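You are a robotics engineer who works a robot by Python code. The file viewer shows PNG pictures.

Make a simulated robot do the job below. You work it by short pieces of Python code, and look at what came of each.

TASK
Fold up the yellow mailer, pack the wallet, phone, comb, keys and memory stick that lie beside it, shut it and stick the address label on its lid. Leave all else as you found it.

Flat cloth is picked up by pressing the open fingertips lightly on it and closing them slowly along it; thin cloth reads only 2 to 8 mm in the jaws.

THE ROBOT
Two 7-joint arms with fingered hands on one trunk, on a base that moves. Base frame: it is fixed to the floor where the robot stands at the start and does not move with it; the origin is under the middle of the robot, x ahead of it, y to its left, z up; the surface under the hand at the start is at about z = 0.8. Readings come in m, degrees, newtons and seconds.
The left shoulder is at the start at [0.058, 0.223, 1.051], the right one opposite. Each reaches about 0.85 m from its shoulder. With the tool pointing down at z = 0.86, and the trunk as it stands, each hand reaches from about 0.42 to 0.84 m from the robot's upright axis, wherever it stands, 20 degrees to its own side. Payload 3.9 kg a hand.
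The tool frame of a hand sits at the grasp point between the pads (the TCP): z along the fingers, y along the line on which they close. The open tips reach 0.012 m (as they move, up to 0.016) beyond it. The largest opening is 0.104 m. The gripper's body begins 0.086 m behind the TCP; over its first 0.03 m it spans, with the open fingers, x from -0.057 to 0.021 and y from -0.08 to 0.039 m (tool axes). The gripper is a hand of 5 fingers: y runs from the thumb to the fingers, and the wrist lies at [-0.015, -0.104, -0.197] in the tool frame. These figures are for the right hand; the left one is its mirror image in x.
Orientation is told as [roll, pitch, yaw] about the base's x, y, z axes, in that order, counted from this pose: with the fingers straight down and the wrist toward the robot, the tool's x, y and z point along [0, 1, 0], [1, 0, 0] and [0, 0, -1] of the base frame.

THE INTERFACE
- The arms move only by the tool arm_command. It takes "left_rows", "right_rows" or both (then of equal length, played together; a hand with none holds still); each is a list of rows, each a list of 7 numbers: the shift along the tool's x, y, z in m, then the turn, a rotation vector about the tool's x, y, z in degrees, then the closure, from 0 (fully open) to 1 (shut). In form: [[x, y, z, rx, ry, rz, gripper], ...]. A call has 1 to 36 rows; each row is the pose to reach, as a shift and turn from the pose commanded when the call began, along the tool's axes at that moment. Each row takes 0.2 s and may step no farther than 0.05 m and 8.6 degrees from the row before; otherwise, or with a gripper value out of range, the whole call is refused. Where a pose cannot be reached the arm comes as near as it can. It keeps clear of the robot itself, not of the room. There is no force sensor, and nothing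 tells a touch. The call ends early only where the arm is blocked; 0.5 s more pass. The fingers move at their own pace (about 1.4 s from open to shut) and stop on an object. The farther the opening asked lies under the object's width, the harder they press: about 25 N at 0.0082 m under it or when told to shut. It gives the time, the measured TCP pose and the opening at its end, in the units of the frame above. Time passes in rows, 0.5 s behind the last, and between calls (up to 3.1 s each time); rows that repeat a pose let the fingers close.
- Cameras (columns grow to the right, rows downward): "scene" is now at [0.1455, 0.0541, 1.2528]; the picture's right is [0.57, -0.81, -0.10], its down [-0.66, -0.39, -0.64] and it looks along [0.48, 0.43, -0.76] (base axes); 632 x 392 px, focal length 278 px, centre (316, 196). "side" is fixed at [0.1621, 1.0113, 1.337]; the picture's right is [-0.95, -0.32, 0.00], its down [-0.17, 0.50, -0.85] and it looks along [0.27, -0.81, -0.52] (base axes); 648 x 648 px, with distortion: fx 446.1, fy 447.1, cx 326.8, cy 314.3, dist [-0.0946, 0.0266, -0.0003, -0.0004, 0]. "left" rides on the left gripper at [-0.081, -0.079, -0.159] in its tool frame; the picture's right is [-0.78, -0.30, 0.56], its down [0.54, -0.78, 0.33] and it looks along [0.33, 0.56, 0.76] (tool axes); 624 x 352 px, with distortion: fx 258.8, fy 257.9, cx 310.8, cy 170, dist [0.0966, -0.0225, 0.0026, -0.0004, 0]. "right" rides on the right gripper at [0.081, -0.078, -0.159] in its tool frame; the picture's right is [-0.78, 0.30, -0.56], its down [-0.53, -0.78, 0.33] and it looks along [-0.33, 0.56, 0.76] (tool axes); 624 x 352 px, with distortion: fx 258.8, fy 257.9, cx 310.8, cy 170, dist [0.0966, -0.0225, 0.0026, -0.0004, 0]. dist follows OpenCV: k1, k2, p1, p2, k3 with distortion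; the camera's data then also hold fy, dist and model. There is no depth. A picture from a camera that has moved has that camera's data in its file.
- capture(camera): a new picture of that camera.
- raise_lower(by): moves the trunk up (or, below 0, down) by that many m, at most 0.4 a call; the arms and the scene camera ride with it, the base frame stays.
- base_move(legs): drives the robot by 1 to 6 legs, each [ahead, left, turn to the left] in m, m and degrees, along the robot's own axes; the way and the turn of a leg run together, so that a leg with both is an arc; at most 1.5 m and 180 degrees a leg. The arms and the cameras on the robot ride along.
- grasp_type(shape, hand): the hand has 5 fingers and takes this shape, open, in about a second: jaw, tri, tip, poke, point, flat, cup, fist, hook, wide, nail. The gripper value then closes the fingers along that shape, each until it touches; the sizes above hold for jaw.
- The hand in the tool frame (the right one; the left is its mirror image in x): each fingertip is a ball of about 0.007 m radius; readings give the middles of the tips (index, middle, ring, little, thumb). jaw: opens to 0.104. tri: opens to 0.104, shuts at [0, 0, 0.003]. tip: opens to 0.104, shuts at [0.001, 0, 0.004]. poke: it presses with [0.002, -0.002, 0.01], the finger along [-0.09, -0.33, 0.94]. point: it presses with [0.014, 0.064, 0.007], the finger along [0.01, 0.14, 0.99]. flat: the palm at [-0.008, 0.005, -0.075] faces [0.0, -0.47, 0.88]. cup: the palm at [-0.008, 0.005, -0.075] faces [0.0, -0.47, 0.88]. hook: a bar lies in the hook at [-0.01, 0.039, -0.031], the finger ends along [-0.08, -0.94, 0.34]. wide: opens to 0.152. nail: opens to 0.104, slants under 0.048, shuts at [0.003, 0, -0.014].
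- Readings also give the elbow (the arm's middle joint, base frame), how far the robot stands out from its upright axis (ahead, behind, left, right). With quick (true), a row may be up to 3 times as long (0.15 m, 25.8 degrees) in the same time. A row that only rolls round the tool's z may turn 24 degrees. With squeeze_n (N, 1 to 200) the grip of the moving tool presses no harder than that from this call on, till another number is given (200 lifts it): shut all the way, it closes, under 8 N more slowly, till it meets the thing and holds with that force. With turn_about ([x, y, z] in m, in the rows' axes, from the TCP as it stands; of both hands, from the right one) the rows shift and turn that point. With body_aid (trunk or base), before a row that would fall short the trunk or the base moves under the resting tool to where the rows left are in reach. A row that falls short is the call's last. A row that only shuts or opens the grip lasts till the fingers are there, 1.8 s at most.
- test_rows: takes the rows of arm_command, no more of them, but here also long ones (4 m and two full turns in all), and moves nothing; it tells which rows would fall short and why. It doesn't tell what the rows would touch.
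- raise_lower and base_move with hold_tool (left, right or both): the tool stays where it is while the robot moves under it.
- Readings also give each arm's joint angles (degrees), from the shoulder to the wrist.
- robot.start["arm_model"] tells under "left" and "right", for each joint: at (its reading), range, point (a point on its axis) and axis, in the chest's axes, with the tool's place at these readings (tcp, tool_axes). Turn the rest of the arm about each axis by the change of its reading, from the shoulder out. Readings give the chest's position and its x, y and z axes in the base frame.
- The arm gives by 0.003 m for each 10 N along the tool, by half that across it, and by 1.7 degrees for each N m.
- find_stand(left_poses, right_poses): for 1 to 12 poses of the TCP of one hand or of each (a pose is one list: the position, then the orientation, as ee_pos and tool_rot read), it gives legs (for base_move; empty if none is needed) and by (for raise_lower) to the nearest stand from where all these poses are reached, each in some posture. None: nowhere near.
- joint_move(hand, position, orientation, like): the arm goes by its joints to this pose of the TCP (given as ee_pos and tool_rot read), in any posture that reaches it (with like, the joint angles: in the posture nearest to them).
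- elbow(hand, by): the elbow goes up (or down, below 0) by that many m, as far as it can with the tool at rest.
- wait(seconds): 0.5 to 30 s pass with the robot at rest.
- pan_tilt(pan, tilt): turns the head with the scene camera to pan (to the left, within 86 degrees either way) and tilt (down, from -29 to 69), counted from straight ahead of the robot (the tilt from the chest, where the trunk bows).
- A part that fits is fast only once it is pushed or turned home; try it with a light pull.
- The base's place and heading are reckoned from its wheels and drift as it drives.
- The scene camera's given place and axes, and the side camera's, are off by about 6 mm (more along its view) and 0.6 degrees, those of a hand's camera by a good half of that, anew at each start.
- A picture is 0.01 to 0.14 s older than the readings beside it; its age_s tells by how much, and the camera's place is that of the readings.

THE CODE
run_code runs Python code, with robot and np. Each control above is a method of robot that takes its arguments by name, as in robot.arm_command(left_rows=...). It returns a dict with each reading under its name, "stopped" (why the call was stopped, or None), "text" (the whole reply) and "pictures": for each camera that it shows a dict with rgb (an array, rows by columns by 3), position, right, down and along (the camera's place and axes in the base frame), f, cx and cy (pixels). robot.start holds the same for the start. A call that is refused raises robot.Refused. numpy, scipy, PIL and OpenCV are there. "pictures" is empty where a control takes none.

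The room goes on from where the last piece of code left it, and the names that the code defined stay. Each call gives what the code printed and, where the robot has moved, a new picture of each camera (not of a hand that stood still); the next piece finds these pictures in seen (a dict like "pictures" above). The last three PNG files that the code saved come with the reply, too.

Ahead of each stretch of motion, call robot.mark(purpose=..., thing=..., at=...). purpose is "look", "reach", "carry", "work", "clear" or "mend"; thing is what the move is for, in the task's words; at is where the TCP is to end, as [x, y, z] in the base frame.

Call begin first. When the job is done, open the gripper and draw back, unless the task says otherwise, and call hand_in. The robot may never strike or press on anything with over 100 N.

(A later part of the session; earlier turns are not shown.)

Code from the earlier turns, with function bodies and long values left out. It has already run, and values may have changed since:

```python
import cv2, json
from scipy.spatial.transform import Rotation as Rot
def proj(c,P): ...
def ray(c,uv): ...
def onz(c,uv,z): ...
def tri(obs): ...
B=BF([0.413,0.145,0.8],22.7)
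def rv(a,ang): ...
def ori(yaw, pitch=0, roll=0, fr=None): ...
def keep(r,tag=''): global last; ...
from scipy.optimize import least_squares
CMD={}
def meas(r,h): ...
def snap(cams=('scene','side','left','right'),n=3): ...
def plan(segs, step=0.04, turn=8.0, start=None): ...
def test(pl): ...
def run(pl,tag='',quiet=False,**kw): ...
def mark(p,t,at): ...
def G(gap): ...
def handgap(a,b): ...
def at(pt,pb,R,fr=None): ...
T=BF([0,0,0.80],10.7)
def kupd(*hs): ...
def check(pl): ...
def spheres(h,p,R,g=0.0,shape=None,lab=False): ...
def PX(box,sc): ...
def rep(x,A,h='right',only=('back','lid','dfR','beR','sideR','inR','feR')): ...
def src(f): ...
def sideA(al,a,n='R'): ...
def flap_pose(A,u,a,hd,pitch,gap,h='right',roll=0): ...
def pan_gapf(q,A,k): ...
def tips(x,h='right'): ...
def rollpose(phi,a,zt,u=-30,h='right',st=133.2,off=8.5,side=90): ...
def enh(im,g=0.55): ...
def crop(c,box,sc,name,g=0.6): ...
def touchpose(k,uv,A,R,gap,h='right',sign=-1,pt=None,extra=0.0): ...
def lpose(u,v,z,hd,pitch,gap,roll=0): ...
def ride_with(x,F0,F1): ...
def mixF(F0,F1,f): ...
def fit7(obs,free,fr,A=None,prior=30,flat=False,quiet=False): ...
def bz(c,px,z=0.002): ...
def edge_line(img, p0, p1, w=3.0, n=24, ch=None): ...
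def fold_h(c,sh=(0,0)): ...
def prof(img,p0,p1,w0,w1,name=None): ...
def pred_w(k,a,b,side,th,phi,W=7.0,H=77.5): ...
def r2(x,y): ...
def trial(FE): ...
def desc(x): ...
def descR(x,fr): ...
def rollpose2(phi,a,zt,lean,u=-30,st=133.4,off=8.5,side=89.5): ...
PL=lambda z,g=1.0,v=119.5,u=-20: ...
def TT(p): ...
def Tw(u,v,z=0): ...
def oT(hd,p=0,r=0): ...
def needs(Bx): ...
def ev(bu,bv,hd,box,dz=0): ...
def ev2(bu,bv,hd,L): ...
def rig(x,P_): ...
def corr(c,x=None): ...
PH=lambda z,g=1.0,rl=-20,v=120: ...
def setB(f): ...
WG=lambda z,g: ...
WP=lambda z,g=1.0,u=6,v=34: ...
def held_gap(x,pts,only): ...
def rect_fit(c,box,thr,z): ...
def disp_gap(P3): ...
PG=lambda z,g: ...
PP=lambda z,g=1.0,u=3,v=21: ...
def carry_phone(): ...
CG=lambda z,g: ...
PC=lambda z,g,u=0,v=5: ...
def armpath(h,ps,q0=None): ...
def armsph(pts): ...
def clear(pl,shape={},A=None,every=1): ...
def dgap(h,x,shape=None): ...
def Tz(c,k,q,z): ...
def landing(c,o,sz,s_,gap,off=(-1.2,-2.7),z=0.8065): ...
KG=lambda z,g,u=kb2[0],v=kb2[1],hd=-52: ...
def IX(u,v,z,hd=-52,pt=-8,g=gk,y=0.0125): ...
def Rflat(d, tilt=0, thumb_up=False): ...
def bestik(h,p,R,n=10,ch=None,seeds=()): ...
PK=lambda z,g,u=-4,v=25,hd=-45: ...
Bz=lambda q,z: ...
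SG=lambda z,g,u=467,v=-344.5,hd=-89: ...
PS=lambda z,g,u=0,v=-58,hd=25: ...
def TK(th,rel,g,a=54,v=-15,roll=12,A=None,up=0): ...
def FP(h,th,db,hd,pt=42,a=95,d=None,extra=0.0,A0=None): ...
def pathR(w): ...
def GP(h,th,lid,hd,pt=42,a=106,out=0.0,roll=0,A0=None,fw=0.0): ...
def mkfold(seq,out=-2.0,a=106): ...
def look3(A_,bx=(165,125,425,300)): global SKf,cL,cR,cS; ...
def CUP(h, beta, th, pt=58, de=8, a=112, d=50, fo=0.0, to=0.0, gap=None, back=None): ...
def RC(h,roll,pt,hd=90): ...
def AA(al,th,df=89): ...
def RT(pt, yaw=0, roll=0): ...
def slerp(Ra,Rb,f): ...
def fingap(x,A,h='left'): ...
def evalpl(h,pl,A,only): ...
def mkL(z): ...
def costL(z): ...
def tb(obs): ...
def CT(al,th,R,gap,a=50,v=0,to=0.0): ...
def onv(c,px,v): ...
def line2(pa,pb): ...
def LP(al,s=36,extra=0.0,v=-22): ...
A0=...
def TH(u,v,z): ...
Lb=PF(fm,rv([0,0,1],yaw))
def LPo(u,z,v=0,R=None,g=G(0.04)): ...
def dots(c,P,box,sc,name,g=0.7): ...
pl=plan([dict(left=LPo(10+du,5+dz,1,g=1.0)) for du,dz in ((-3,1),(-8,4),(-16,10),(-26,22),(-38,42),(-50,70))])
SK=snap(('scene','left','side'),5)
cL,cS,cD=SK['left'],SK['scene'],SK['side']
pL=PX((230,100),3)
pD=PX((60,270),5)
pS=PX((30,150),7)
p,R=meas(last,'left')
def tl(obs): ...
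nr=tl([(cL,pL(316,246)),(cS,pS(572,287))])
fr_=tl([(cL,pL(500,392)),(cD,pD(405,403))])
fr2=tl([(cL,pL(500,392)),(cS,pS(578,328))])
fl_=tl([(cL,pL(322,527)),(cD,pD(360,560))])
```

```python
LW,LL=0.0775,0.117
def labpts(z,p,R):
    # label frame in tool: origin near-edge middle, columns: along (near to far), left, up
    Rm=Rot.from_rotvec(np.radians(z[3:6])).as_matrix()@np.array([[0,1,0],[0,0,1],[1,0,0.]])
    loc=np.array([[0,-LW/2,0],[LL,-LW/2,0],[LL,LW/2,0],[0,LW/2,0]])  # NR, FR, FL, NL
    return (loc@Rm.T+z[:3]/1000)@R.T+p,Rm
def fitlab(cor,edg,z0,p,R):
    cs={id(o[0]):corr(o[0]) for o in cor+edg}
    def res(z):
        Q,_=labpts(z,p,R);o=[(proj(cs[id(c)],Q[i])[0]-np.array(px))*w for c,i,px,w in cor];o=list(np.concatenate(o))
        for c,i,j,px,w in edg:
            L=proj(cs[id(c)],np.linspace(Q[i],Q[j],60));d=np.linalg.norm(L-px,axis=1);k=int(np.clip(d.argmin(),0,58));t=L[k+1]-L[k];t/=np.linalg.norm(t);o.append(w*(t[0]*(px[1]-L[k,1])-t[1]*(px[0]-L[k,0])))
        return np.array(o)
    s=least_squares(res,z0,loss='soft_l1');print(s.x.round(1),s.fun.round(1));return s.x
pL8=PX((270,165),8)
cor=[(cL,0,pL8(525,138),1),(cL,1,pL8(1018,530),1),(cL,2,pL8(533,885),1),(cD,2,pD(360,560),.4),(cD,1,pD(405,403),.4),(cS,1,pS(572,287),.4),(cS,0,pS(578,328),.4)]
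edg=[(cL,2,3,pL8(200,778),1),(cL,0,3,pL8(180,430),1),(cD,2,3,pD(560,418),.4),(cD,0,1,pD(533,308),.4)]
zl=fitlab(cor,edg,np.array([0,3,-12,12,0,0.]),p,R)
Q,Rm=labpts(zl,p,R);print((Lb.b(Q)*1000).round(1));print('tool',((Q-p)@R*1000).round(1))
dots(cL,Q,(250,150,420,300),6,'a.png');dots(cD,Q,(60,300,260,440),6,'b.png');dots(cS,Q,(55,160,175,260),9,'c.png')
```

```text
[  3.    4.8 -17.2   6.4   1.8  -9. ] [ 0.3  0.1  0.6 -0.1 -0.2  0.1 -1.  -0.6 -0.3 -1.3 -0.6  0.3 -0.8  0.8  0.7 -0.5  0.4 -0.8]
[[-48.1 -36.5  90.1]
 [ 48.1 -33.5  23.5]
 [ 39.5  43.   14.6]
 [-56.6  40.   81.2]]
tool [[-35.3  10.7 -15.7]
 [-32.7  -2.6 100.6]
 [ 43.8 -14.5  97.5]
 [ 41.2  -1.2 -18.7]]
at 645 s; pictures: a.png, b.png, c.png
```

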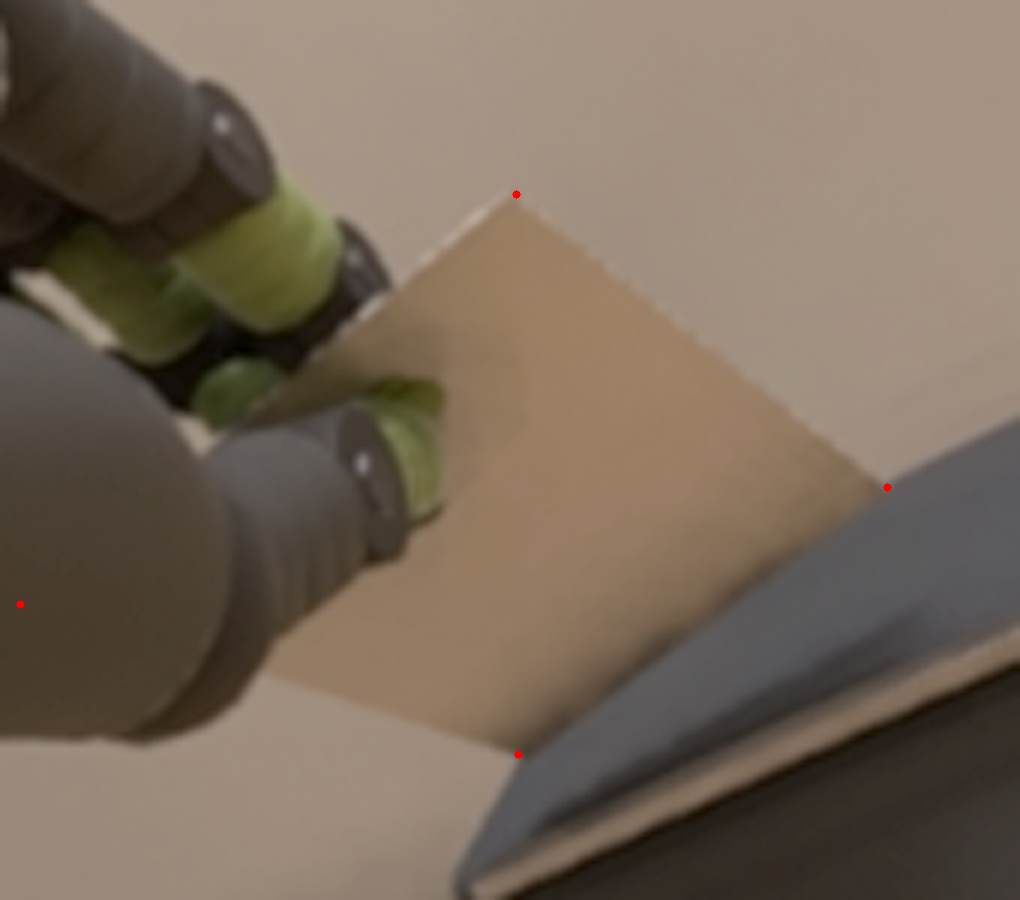

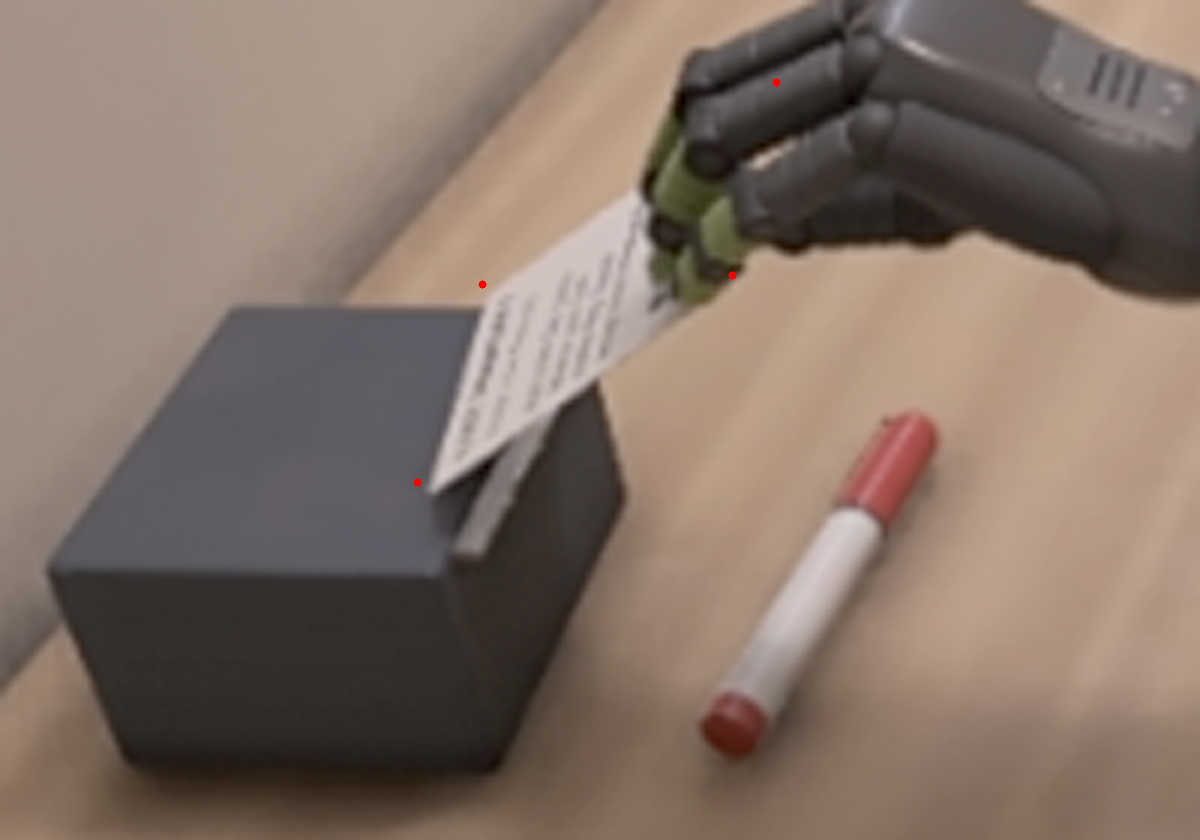

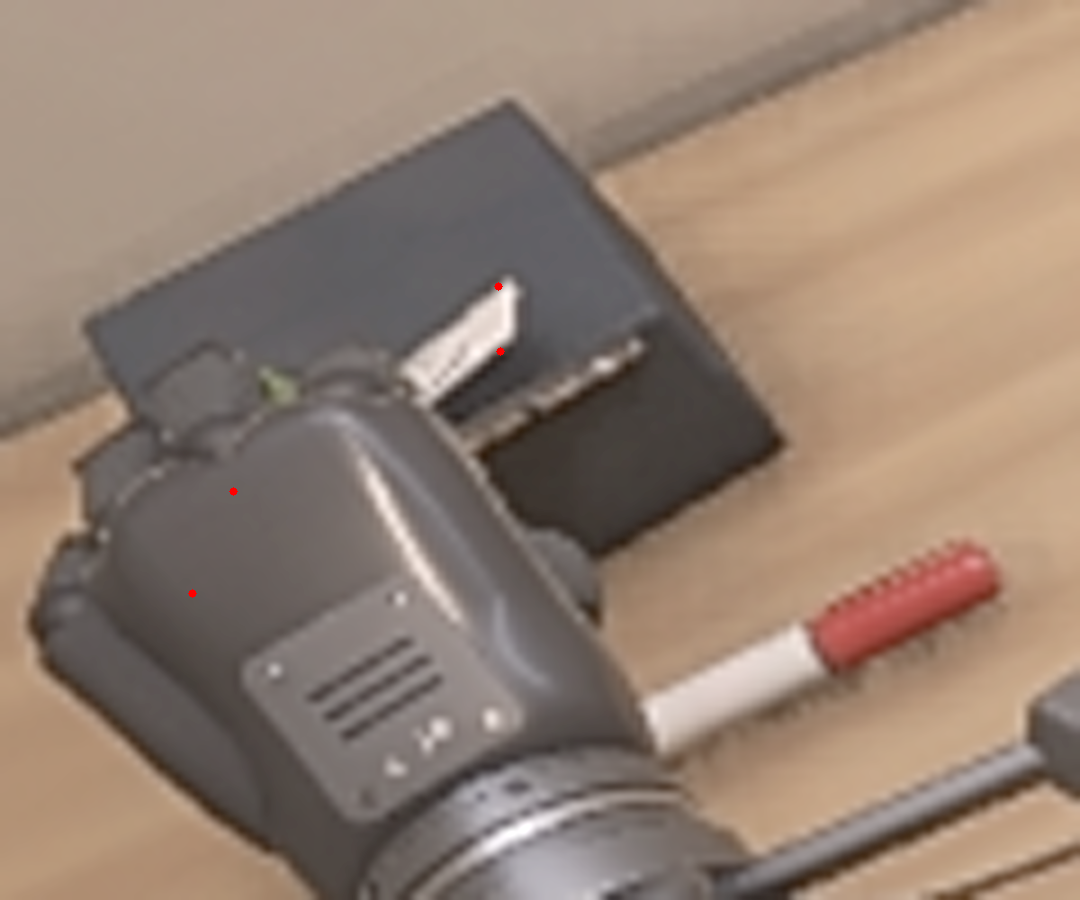

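```python
kupd('left','right')
ZL=0.081;UF=0.0595;VL=-0.020
pin_t=np.array([0,0.0025,0.003]);pl_=Rm.T@(pin_t-zl[:3]/1000);print('pinch in label',pl_*1000)
TN=32;Rp=B.R@rv([0,1,0],TN)@Rm.T;print('tool z',(B.R.T@Rp[:,2]).round(2),'y',(B.R.T@Rp[:,1]).round(2))
def LAB(tau,up=0.0,R=None,du=0.0,g=1.0):
    R=Rp if R is None else R
    P=np.array([UF+du/1000,VL,ZL+up/1000])+rv([0,1,0],tau)@np.array([pl_[0]-LL,pl_[1],0])
    return (B.w(P)-R@pin_t,R,g)
xh=LAB(TN,up=12);x0=CMD['left']
Rr=ori(90,12,-8)
def RP(u,v,z,g=1.0,R=None):
    R=Rr if R is None else R;return (at(np.array([0.006,0.006,0.004]),np.array([u,v,z+7])/1000,R),R,g)
xr0=CMD['right'];xr=RP(92,-22,108)
a1=(x0[0]+Lb.R@np.array([-0.025,-0.025,0.018]),slerp(x0[1],Rp,0.08),1.0)
a2=(xh[0]+B.R@np.array([0.012,0.07,0.022]),slerp(x0[1],Rp,0.88),1.0)
plL=plan([dict(left=a1),dict(left=a2,step=0.042),dict(left=(xh[0]+B.R@np.array([0.002,0.025,0.012]),slerp(x0[1],Rp,0.97),1.0),step=0.05),dict(left=xh,n=2)])
plR=plan([dict(right=(xr0[0]+B.R@np.array([0.010,0,0.008]),xr0[1],xr0[2])),dict(right=(B.w(np.array([108,-26,92])/1000),slerp(xr0[1],Rr,0.55),G(0.018)),n=3),dict(right=(xr[0],Rr,G(0.004)),n=2),dict(right=xr)])
n=len(plL['left']);plR['right']=[tuple(xr0)]*(n-len(plR['right']))+plR['right'];pl=dict(left=plL['left'],right=plR['right'])
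clear(pl,A=A0,every=2);check(pl);t=test(pl)
print([int(T.b(labpts(zl,x[0],x[1])[0])[:,2].min()*1000) for x in pl['left']])
for tau in (32,20,15,13,12): print(tau,rep(LAB(tau),A0,'left',only=('lid','front')),handgap(spheres('left',*LAB(tau)),spheres('right',*RP(45,-20,84))))
```

```text
pinch in label [20.2434 -3.4046 -0.4945]
tool z [ 0.9  -0.04 -0.43] y [ 0.42 -0.15  0.89]
left
  0 [647. 392. 163.] hand sideL 103 arm sideL 145 disp 123 tab 114 e0.0000 m28 [  1.  51. -43. 116. -64. -83. 102.]
  2 [593. 333. 163.] hand sideL 66 arm sideL 109 disp 173 tab 113 e0.0000 m24 [  1.  46. -49. 120. -72. -83.  96.]
  4 [539. 275. 164.] hand front 66 arm sideL 92 disp 230 tab 112 e0.0000 m22 [  2.  39. -56. 122. -79. -82.  90.]
  6 [485. 216. 164.] hand sideL 71 arm sideL 99 disp 295 tab 100 e0.0000 m23 [  3.  31. -63. 121. -84. -80.  84.]
  8 [431. 158. 165.] hand lid 65 arm front 123 disp 366 tab 81 e0.0000 m26 [  4.  24. -70. 118. -88. -78.  80.]
  10 [377.  91. 155.] hand lid 56 arm front 137 disp 438 tab 67 e0.0000 m34 [  5.  14. -75. 110. -91. -75.  78.]
  12 [366.  69. 143.] hand lid 44 arm front 134 disp 456 tab 64 e0.0000 m34 [  6.  11. -76. 105. -92. -75.  80.]
right
  0 [472.  20.  47.] hand back -3 arm sideR 81 disp 409 tab 20 e0.0000 m37 [ 38.  18. -39.  55. 110. -78. -94.]
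  2 [472.  20.  47.] hand back -3 arm sideR 81 disp 409 tab 20 e0.0000 m37 [ 38.  18. -39.  55. 110. -78. -94.]
  4 [472.  20.  47.] hand back -3 arm sideR 81 disp 409 tab 20 e0.0000 m37 [ 38.  18. -39.  55. 110. -78. -94.]
  6 [481.  17.  55.] hand back 7 arm sideR 89 disp 407 tab 28 e0.0000 m36 [ 40.  17. -39.  53. 110. -79. -94.]
  8 [486.  14.  80.] hand back 13 arm sideR 114 disp 413 tab 60 e0.0000 m43 [ 41.  22. -42.  67. 103. -72. -83.]
  10 [483.  14. 105.] hand back 22 arm sideR 150 disp 417 tab 91 e0.0000 m47 [ 43.  26. -46.  80.  93. -68. -69.]
  12 [477.  15. 118.] hand back 31 arm sideR 169 disp 420 tab 106 e0.0000 m48 [ 45.  29. -49.  87.  87. -67. -62.]
min hand gap 0.086 at row 11
TEST 13 every row is in reach
left fingertips at the last pose, as now bent (base frame): [[0.354, 0.131, 0.948], [0.358, 0.148, 0.949], [0.358, 0.164, 0.951], [0.353, 0.181, 0.958], [0.35, 0.139, 0.941]]
right fingertips at the last pose, as now bent (base frame): [[0.47, 0.136, 0.92], [0.487, 0.133, 0.923], [0.502, 0.129, 0.929], [0.515, 0.125, 0.943], [0.465, 0.08, 0.91]]
[105, 106, 107, 108, 109, 110, 111, 112, 113, 114, 105, 99, 93]
32 low 78 wrist | front 37th lid 32th 0.03966238885330109
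20 low 60 wrist | front 18th lid 13th 0.05210810374187734
15 low 52 wrist | front 9th lid 5th 0.05578482880353811
13 low 48 wrist | front 6th lid 2th 0.057085722485794584
12 low 47 wrist | front 4th lid 0th 0.05774548939999347
at 645 s; pictures: scene, side
```

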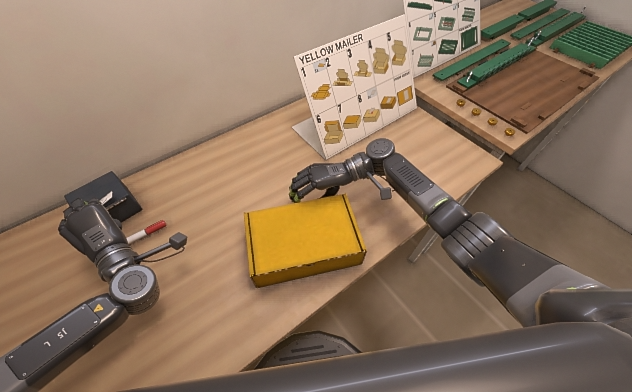

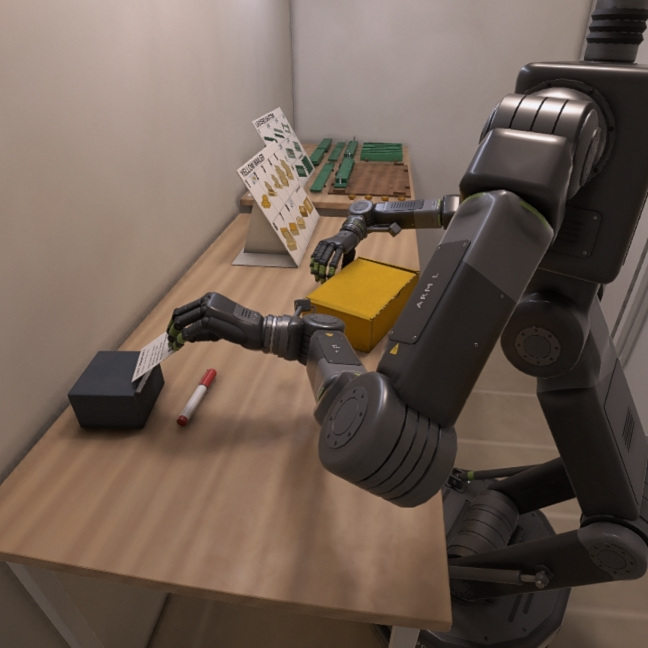

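```python
mark('carry','address label',xh[0]);r=run(pl,'carry label')
SK=snap(('scene','left','right','side'),4);cL,cS,cD,cR=SK['left'],SK['scene'],SK['side'],SK['right']
p,R=meas(last,'left');Q,_=labpts(zl,p,R);print((B.b(Q)*1000).round(1))
tg=B.w(np.array([[UF,VL-LW/2,ZL],[UF,VL+LW/2,ZL],[UF-LL,VL+LW/2,ZL],[UF-LL,VL-LW/2,ZL],[.079,.113,ZL],[.079,-.113,ZL],[-.076,.113,ZL],[-.076,-.113,ZL]]))
P=list(Q)+list(tg)
dots(cL,P,(200,120,560,352),3,'a.png');dots(cD,P,(290,220,440,360),7,'b.png');dots(cR,P,(0,0,624,352),2,'c.png')
```

```text
t 648.7 rows 13
  left box [-27.1 -21.1 143.4] err mm [-0.8  1.8  0.1] rot err 0.2 gap 0.0002 q [5.8, 10.8, -76.3, 105.0, -91.9, -74.8, 79.7]
  right box [ 97.9 -27.7 118.2] err mm [ 0.5  1.1 -0.2] rot err 0.2 gap 0.0000 q [45.1, 28.4, -49.1, 87.2, 87.1, -66.6, -61.6]
[[-40.2 -57.  155.4]
 [ 59.  -56.7  93.3]
 [ 58.9  20.8  93.6]
 [-40.3  20.5 155.6]]
Traceback (most recent call last):
  File "code351", line 6, in <module>
    dots(cL,P,(200,120,560,352),3,'a.png');dots(cD,P,(290,220,440,360),7,'b.png');dots(cR,P,(0,0,624,352),2,'c.png')
                                                                                  ~~~~^^^^^^^^^^^^^^^^^^^^^^^^^^^^^^
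  File "code344", line 4, in dots
    cv2.circle(im,(int((uv[0]-box[0]+0.5)*sc),int((uv[1]-box[1]+0.5)*sc)),4,(255,0,0),-1)
                   ~~~^^^^^^^^^^^^^^^^^^^^^^^
ValueError: cannot convert float NaN to integer
at 649 s; pictures: scene, right, left, side, a.png, b.png
```

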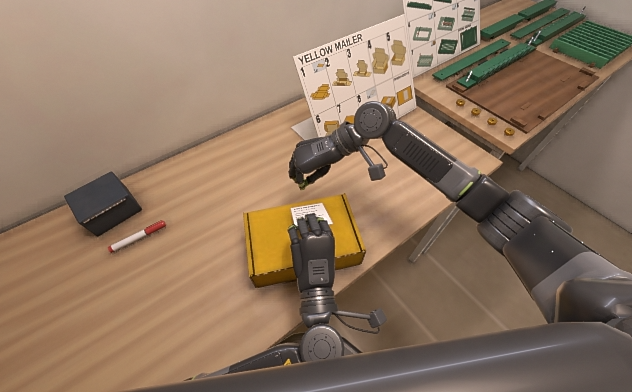

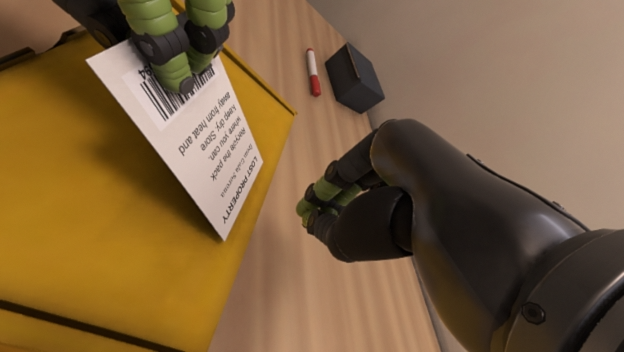

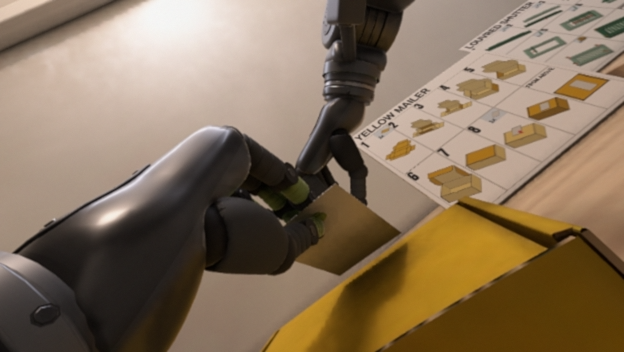

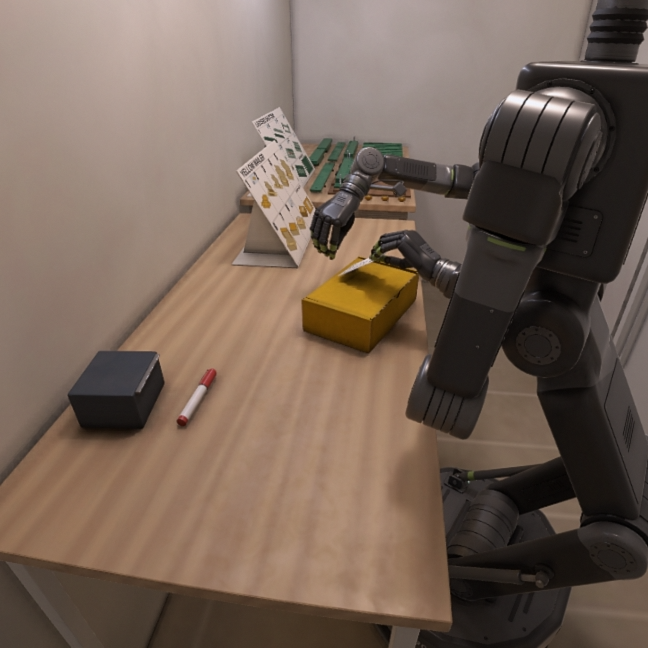

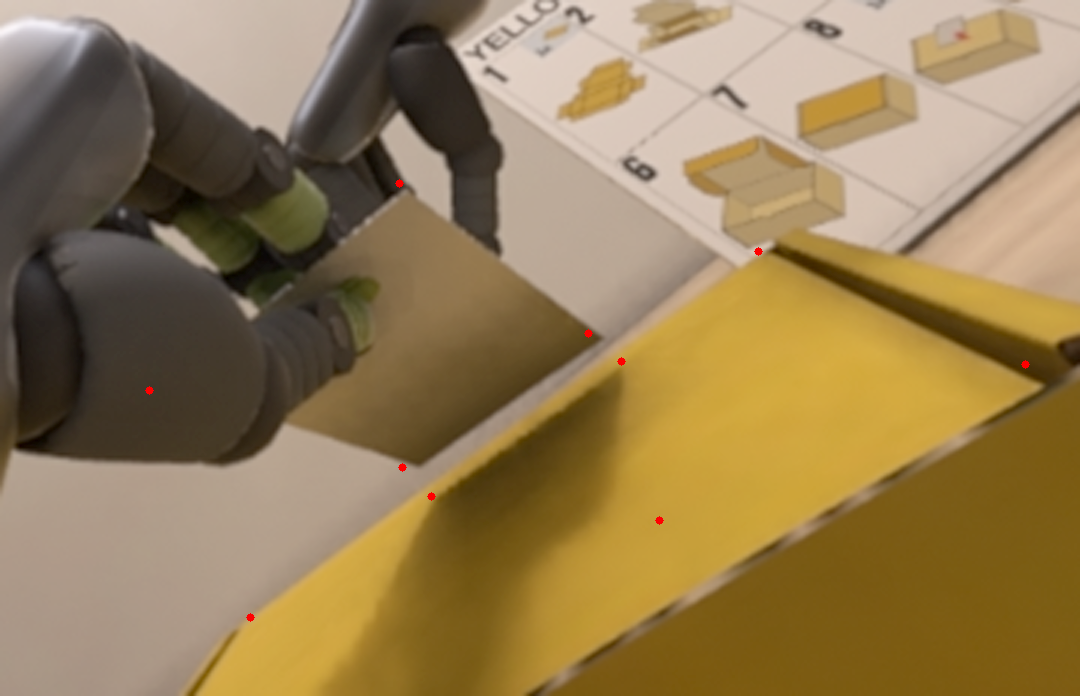

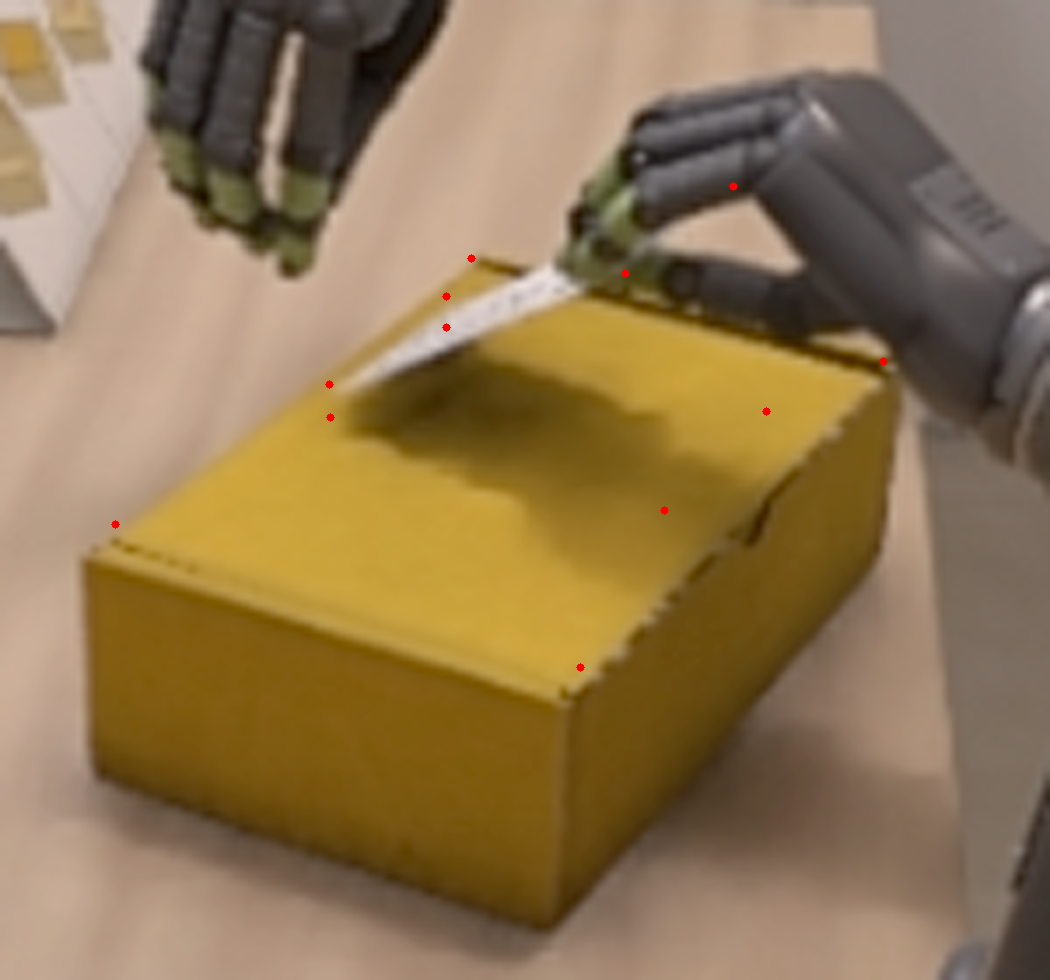

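```python
SK=snap(('left','right'),8);cL,cR=SK['left'],SK['right']
crop(cL,(515,55,624,135),10,'a.png',g=1.0);crop(cR,(70,20,310,260),4,'b.png',g=0.8);crop(cL,(250,170,600,352),3,'c.png',g=0.8)
```

```text
at 649 s; pictures: a.png, b.png, c.png
```

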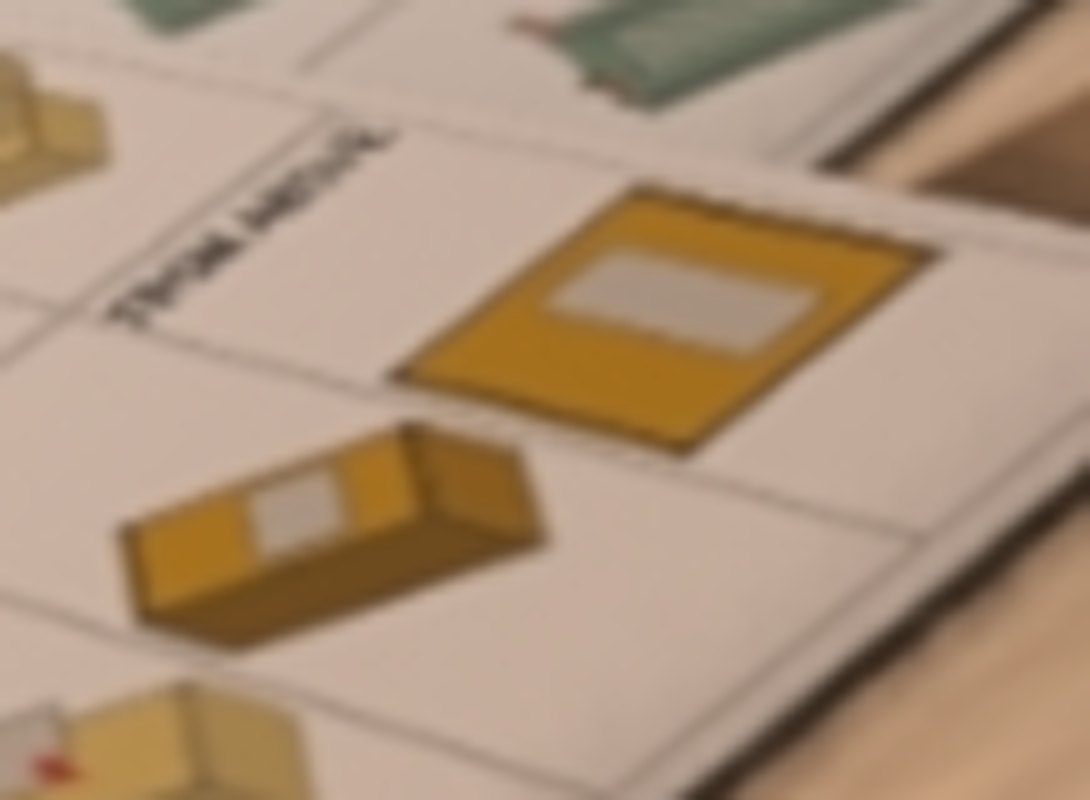

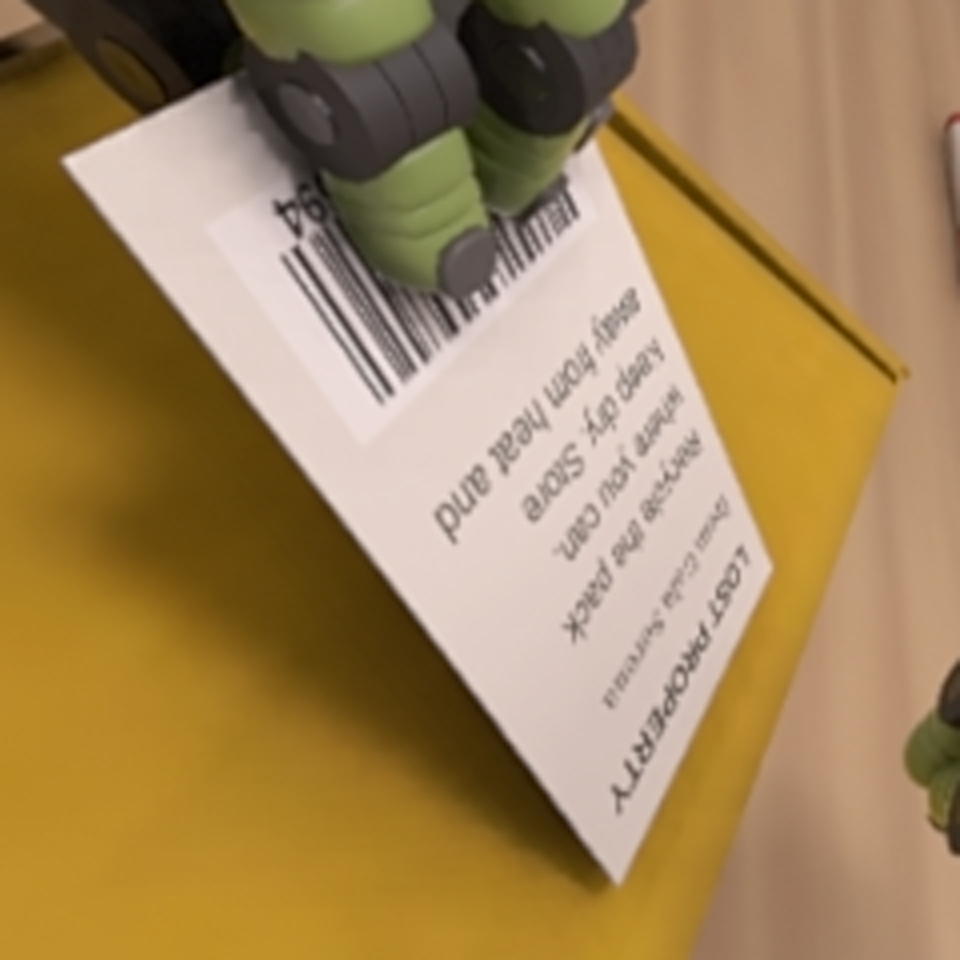

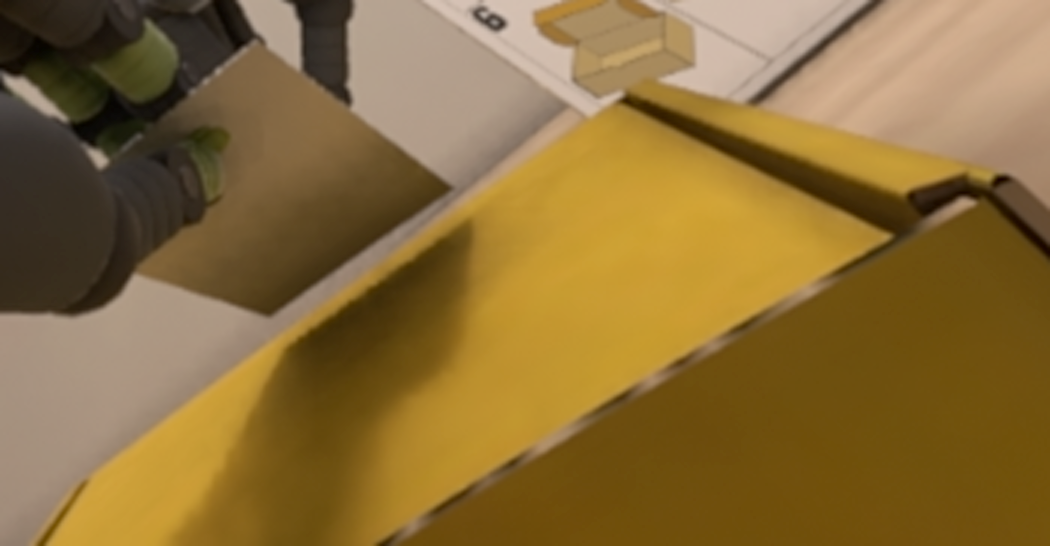

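```python
pc_=PX((515,55),10)
def nrm(px):
    c=corr(cL);d=ray(c,pc_(*px))[0];return [d@c['right']/(d@c['along']),d@c['down']/(d@c['along'])]
H=cv2.getPerspectiveTransform(np.float32([nrm(x) for x in ((385,377),(640,180),(945,253),(685,457))]),np.float32([(81,125),(81,-125),(-81,-125),(-81,125)]))
lc=cv2.perspectiveTransform(np.float32([[nrm(x) for x in ((541,305),(617,245),(825,294),(751,355))]]),H)[0];print(lc.round(1),lc.mean(0))
pR=PX((70,20),4);pL=PX((250,170),3);p,R=meas(last,'left')
cor=[(cL,0,pL(258,38),1),(cL,1,pL(454,187),1),(cL,2,pL(271,316),1),(cR,0,pR(60,161),1),(cR,1,pR(618,886),1),(cR,2,pR(774,568),1)]
edg=[(cL,2,3,pL(137,272),1),(cR,2,3,pR(596,135),1),(cR,0,3,pR(240,72),1)]
zl=fitlab(cor,edg,zl,p,R);Q,Rm=labpts(zl,p,R);print((B.b(Q)*1000).round(1))
print('lid BL',tb([(corr(cL),pL(90,478)),(corr(cR),pR(897,385))]))
print('lid FR',onv(cL,pL(890,234),-113),'strip FR',onv(cL,pL(908,194),-116),'lid BR',onv(cL,pL(620,100),-113))
print('back edge line',line2((cL,pL(400,240)),(cR,pR(780,700))))
```

```text
[[ 54.9  18.9]
 [ 55.5 -56.6]
 [-54.3 -58.7]
 [-55.8  15.7]] [  0.0962 -20.1724]
[  2.1   5.5 -12.5   8.6   0.5  -7.8] [ 1.1 -0.5  1.6  1.4 -0.1  1.8  0.  -0.4  2.1  1.5  0.9  0.4  0.9 -0.6  0.6]
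[[-36.9 -58.1 153.5]
 [ 59.8 -59.9  87.6]
 [ 61.9  17.6  88.6]
 [-34.8  19.3 154.5]]
lid BL [ 78.4 118.   79.5]
lid FR [ -73.8 -113.    77.3] strip FR [ -82.  -116.    83.5] lid BR [  51.8 -113.    84.6]
back edge line [75.8 83. ]
at 649 s; pictures: none, as the robot has not moved
```

```python
kupd('left','right')
Rp=CMD['left'][1]
def LAB(tau,up=0.0,du=0.0,g=1.0,R=None):
    R=Rp if R is None else R
    P=np.array([0.0585+du/1000,-0.0205,0.080+up/1000])+rv([0,1,0],tau)@np.array([-0.100,0,0])
    return (B.w(P)-R@pin_t,R,g)
print((B.b(CMD['left'][0])*1000).round(1),(B.b(LAB(33.7,8)[0])*1000).round(1))
segs=[dict(left=LAB(33.7,3)),dict(left=LAB(32)),dict(left=LAB(27.5)),dict(left=LAB(22.5),right=RP(80,-20,105)),dict(left=LAB(17.5),right=RP(62,-19,99)),dict(left=LAB(13.5),right=RP(49,-18,93)),dict(right=RP(46,-18,86)),dict(right=RP(46,-18,82))]
pl=plan(segs);check(pl);t=test(pl)
print(rep(pl['left'][-1],A0,'left',only=('lid','front')),rep(pl['right'][-1],A0,'right',only=('lid','back')))
if 'short' not in t['text']:
    mark('carry','address label',pl['left'][-1][0]);r=run(pl,'lay label')
    SK=snap(('scene','left','right','side'),4);cL,cS,cD,cR=SK['left'],SK['scene'],SK['side'],SK['right']
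    crop(cL,(230,130,560,352),3,'a.png');crop(cR,(100,0,400,300),3,'b.png',g=0.8);crop(cD,(290,215,440,360),7,'c.png',g=0.8);print(last['right_fingertips'],last['left_fingertips'])
```

```text
[-26.7 -22.2 143.3] [-28.5 -20.  142.6]
min hand gap 0.062 at row 7
TEST 8 every row is in reach
left fingertips at the last pose, as now bent (base frame): [[0.338, 0.135, 0.907], [0.343, 0.153, 0.909], [0.344, 0.17, 0.91], [0.337, 0.187, 0.917], [0.335, 0.144, 0.9]]
right fingertips at the last pose, as now bent (base frame): [[0.421, 0.126, 0.889], [0.436, 0.12, 0.892], [0.452, 0.118, 0.897], [0.466, 0.114, 0.912], [0.425, 0.119, 0.892]]
low 49 wrist | front 6th lid 3th low 80 thumb | back 11fi lid 1th
t 650.7 rows 8
  left box [-44.5 -20.7 101.8] err mm [-2.  -0.7 -0.6] rot err 0.3 gap 0.0002 q [3.9, 10.8, -78.3, 98.0, -96.1, -77.3, 87.4]
  right box [ 52.1 -24.8  93.7] err mm [0.7 0.1 1.3] rot err 0.2 gap 0.0000 q [38.3, 32.5, -49.7, 96.2, 84.1, -62.6, -59.0]
[[0.0054, 0.0046, 0.0041], [-0.0114, 0.0005, 0.0033], [-0.0275, 0.0035, 0.0002], [-0.0432, 0.0055, -0.0121], [-0.0012, 0.0, 0.0012]] [[-0.0058, 0.0066, 0.0044], [0.0118, 0.0046, 0.0028], [0.0279, 0.0022, 0.0], [0.0425, 0.0019, -0.013], [-0.0004, -0.0047, 0.0025]]
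at 651 s; pictures: scene, right, left, side, a.png, b.png, c.png
```

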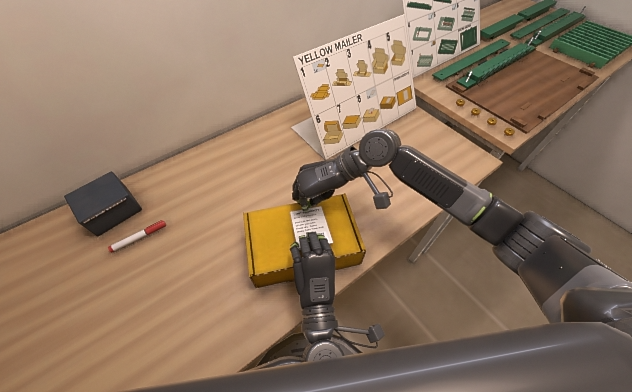

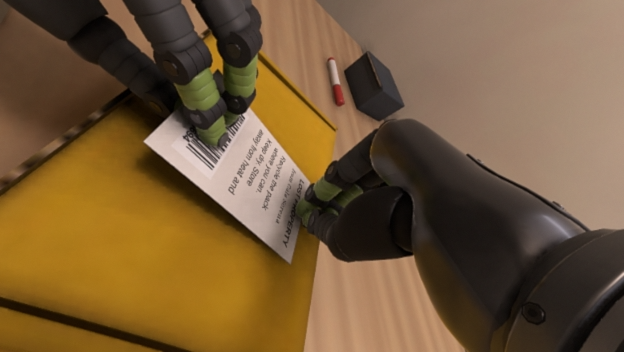

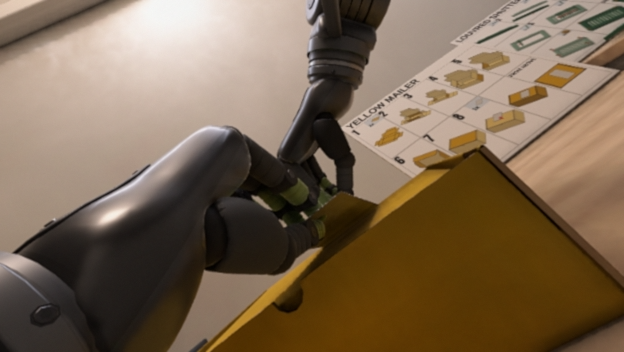

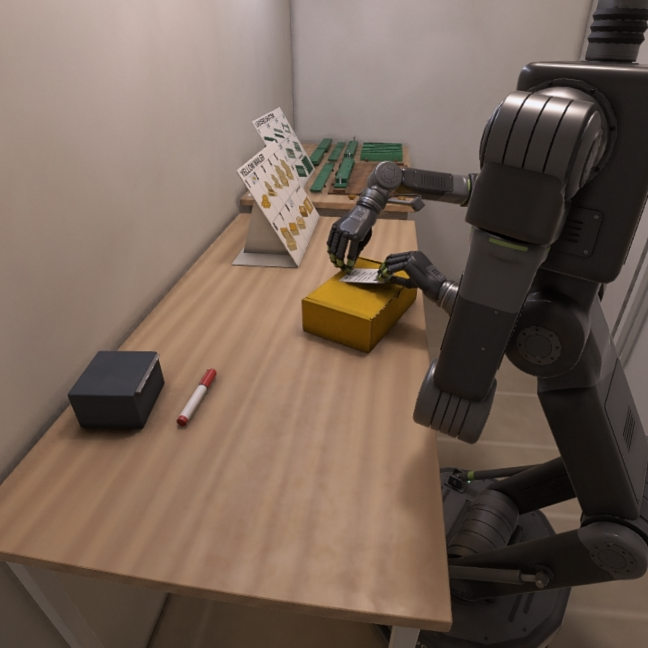

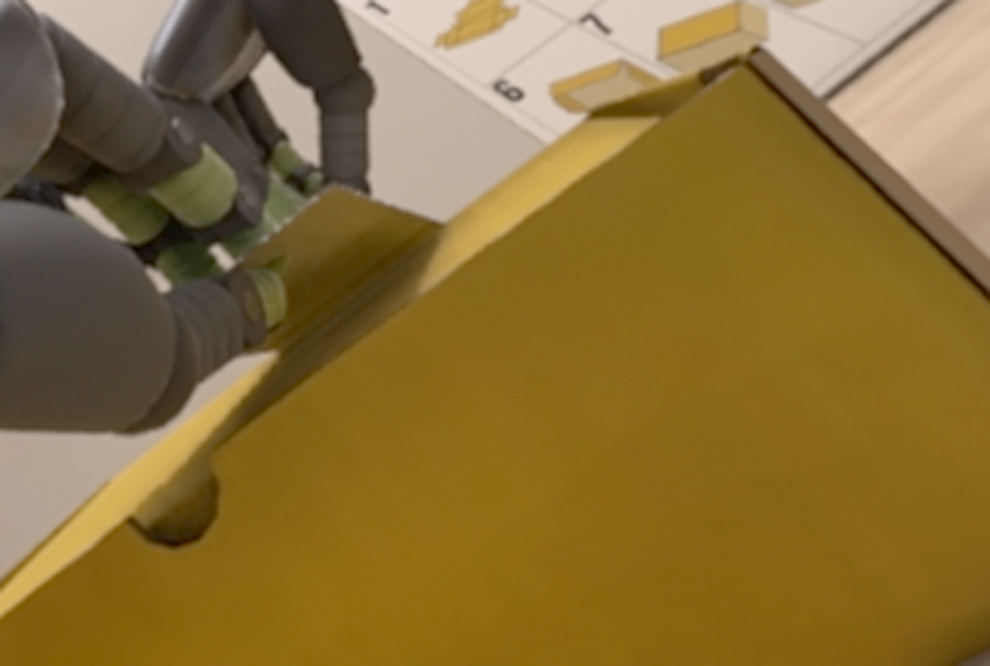

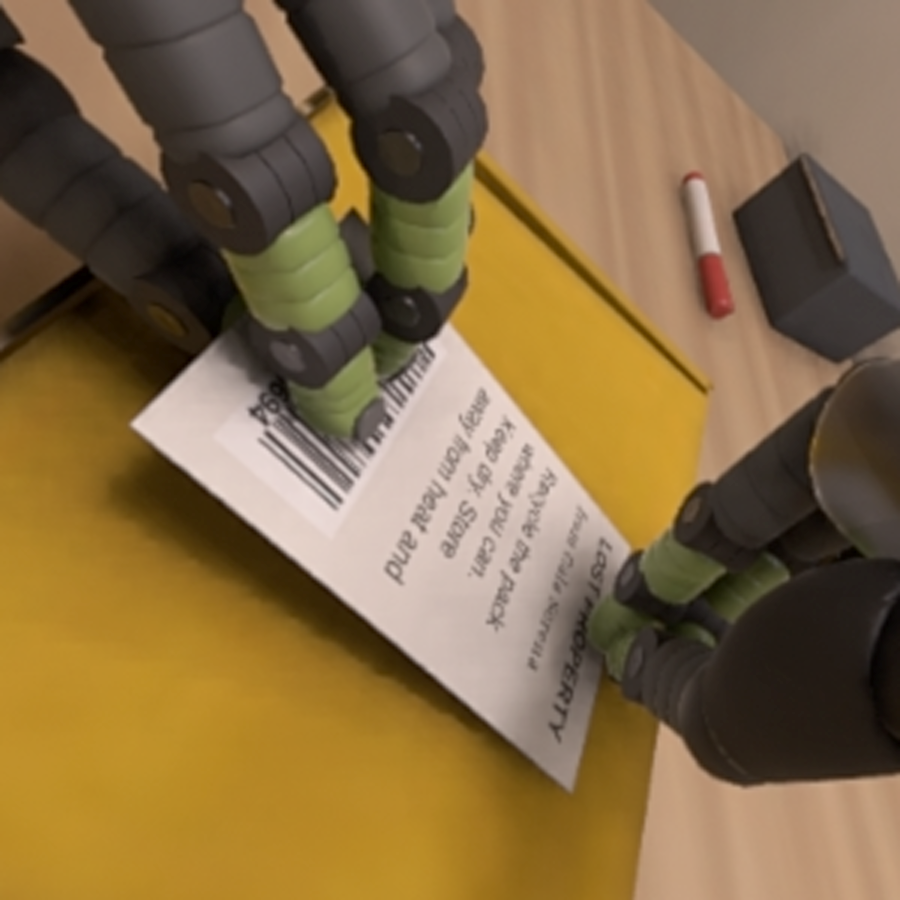

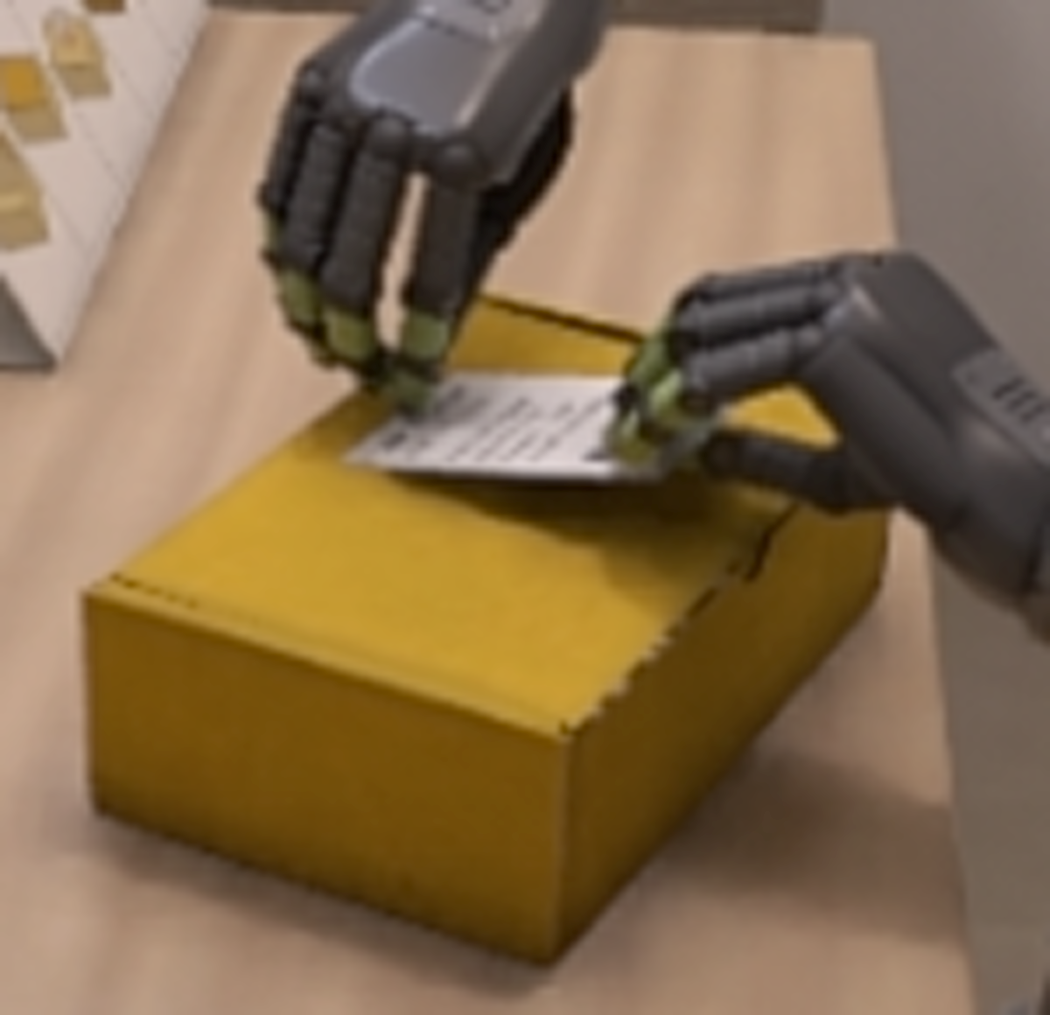

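```python
pR=PX((100,0),3);pL=PX((230,130),3);p,R=meas(last,'left')
cor=[(cL,0,pL(330,183),1),(cL,1,pL(444,224),1),(cL,2,pL(278,349),0.5),(cR,0,pR(131,426),1),(cR,1,pR(573,793),1)]
edg=[(cR,2,3,pR(450,325),1),(cR,2,3,pR(628,545),1),(cR,0,3,pR(225,332),1),(cR,1,2,pR(602,685),1)]
LL=0.114
z2=fitlab(cor,edg,zl,p,R);Q,Rm2=labpts(z2,p,R);print((B.b(Q)*1000).round(1))
pr,Rr_=meas(last,'right');ft=np.array(last['right_fingertips'])@Rr_.T+pr;n_=R@Rm2[:,2]
print((B.b(ft)*1000).round(1),((ft-Q[0])@n_*1000-7).round(1))
for px in ((131,426),(573,793)): print((B.b(np.array(onz(cR,pR(*px),0.8005+0.0805)))*1000).round(1))
```

```text
[  3.2  -1.1 -13.2 -12.5   2.2  -9.2] [-0.8  0.1 -0.3 -0.2 -0.2  1.1 -0.4  0.3  0.4  0.6 -0.2 -0.3 -0.3  1.2]
[[-57.2 -55.6 107.6]
 [ 53.9 -57.8  82.2]
 [ 55.1  19.7  80.9]
 [-56.   21.9 106.3]]
[[ 47.3 -19.3  90. ]
 [ 63.9 -24.   92.1]
 [ 79.4 -22.2  97.9]
 [ 93.2 -23.2 112.4]
 [ 53.5 -24.6  92.7]] [-0.4  5.4 14.5 31.7  3.6]
[[-58.4 -35.2  80.5]]
[[ 56.2 -55.3  80.5]]
at 651 s; pictures: none, as the robot has not moved
```

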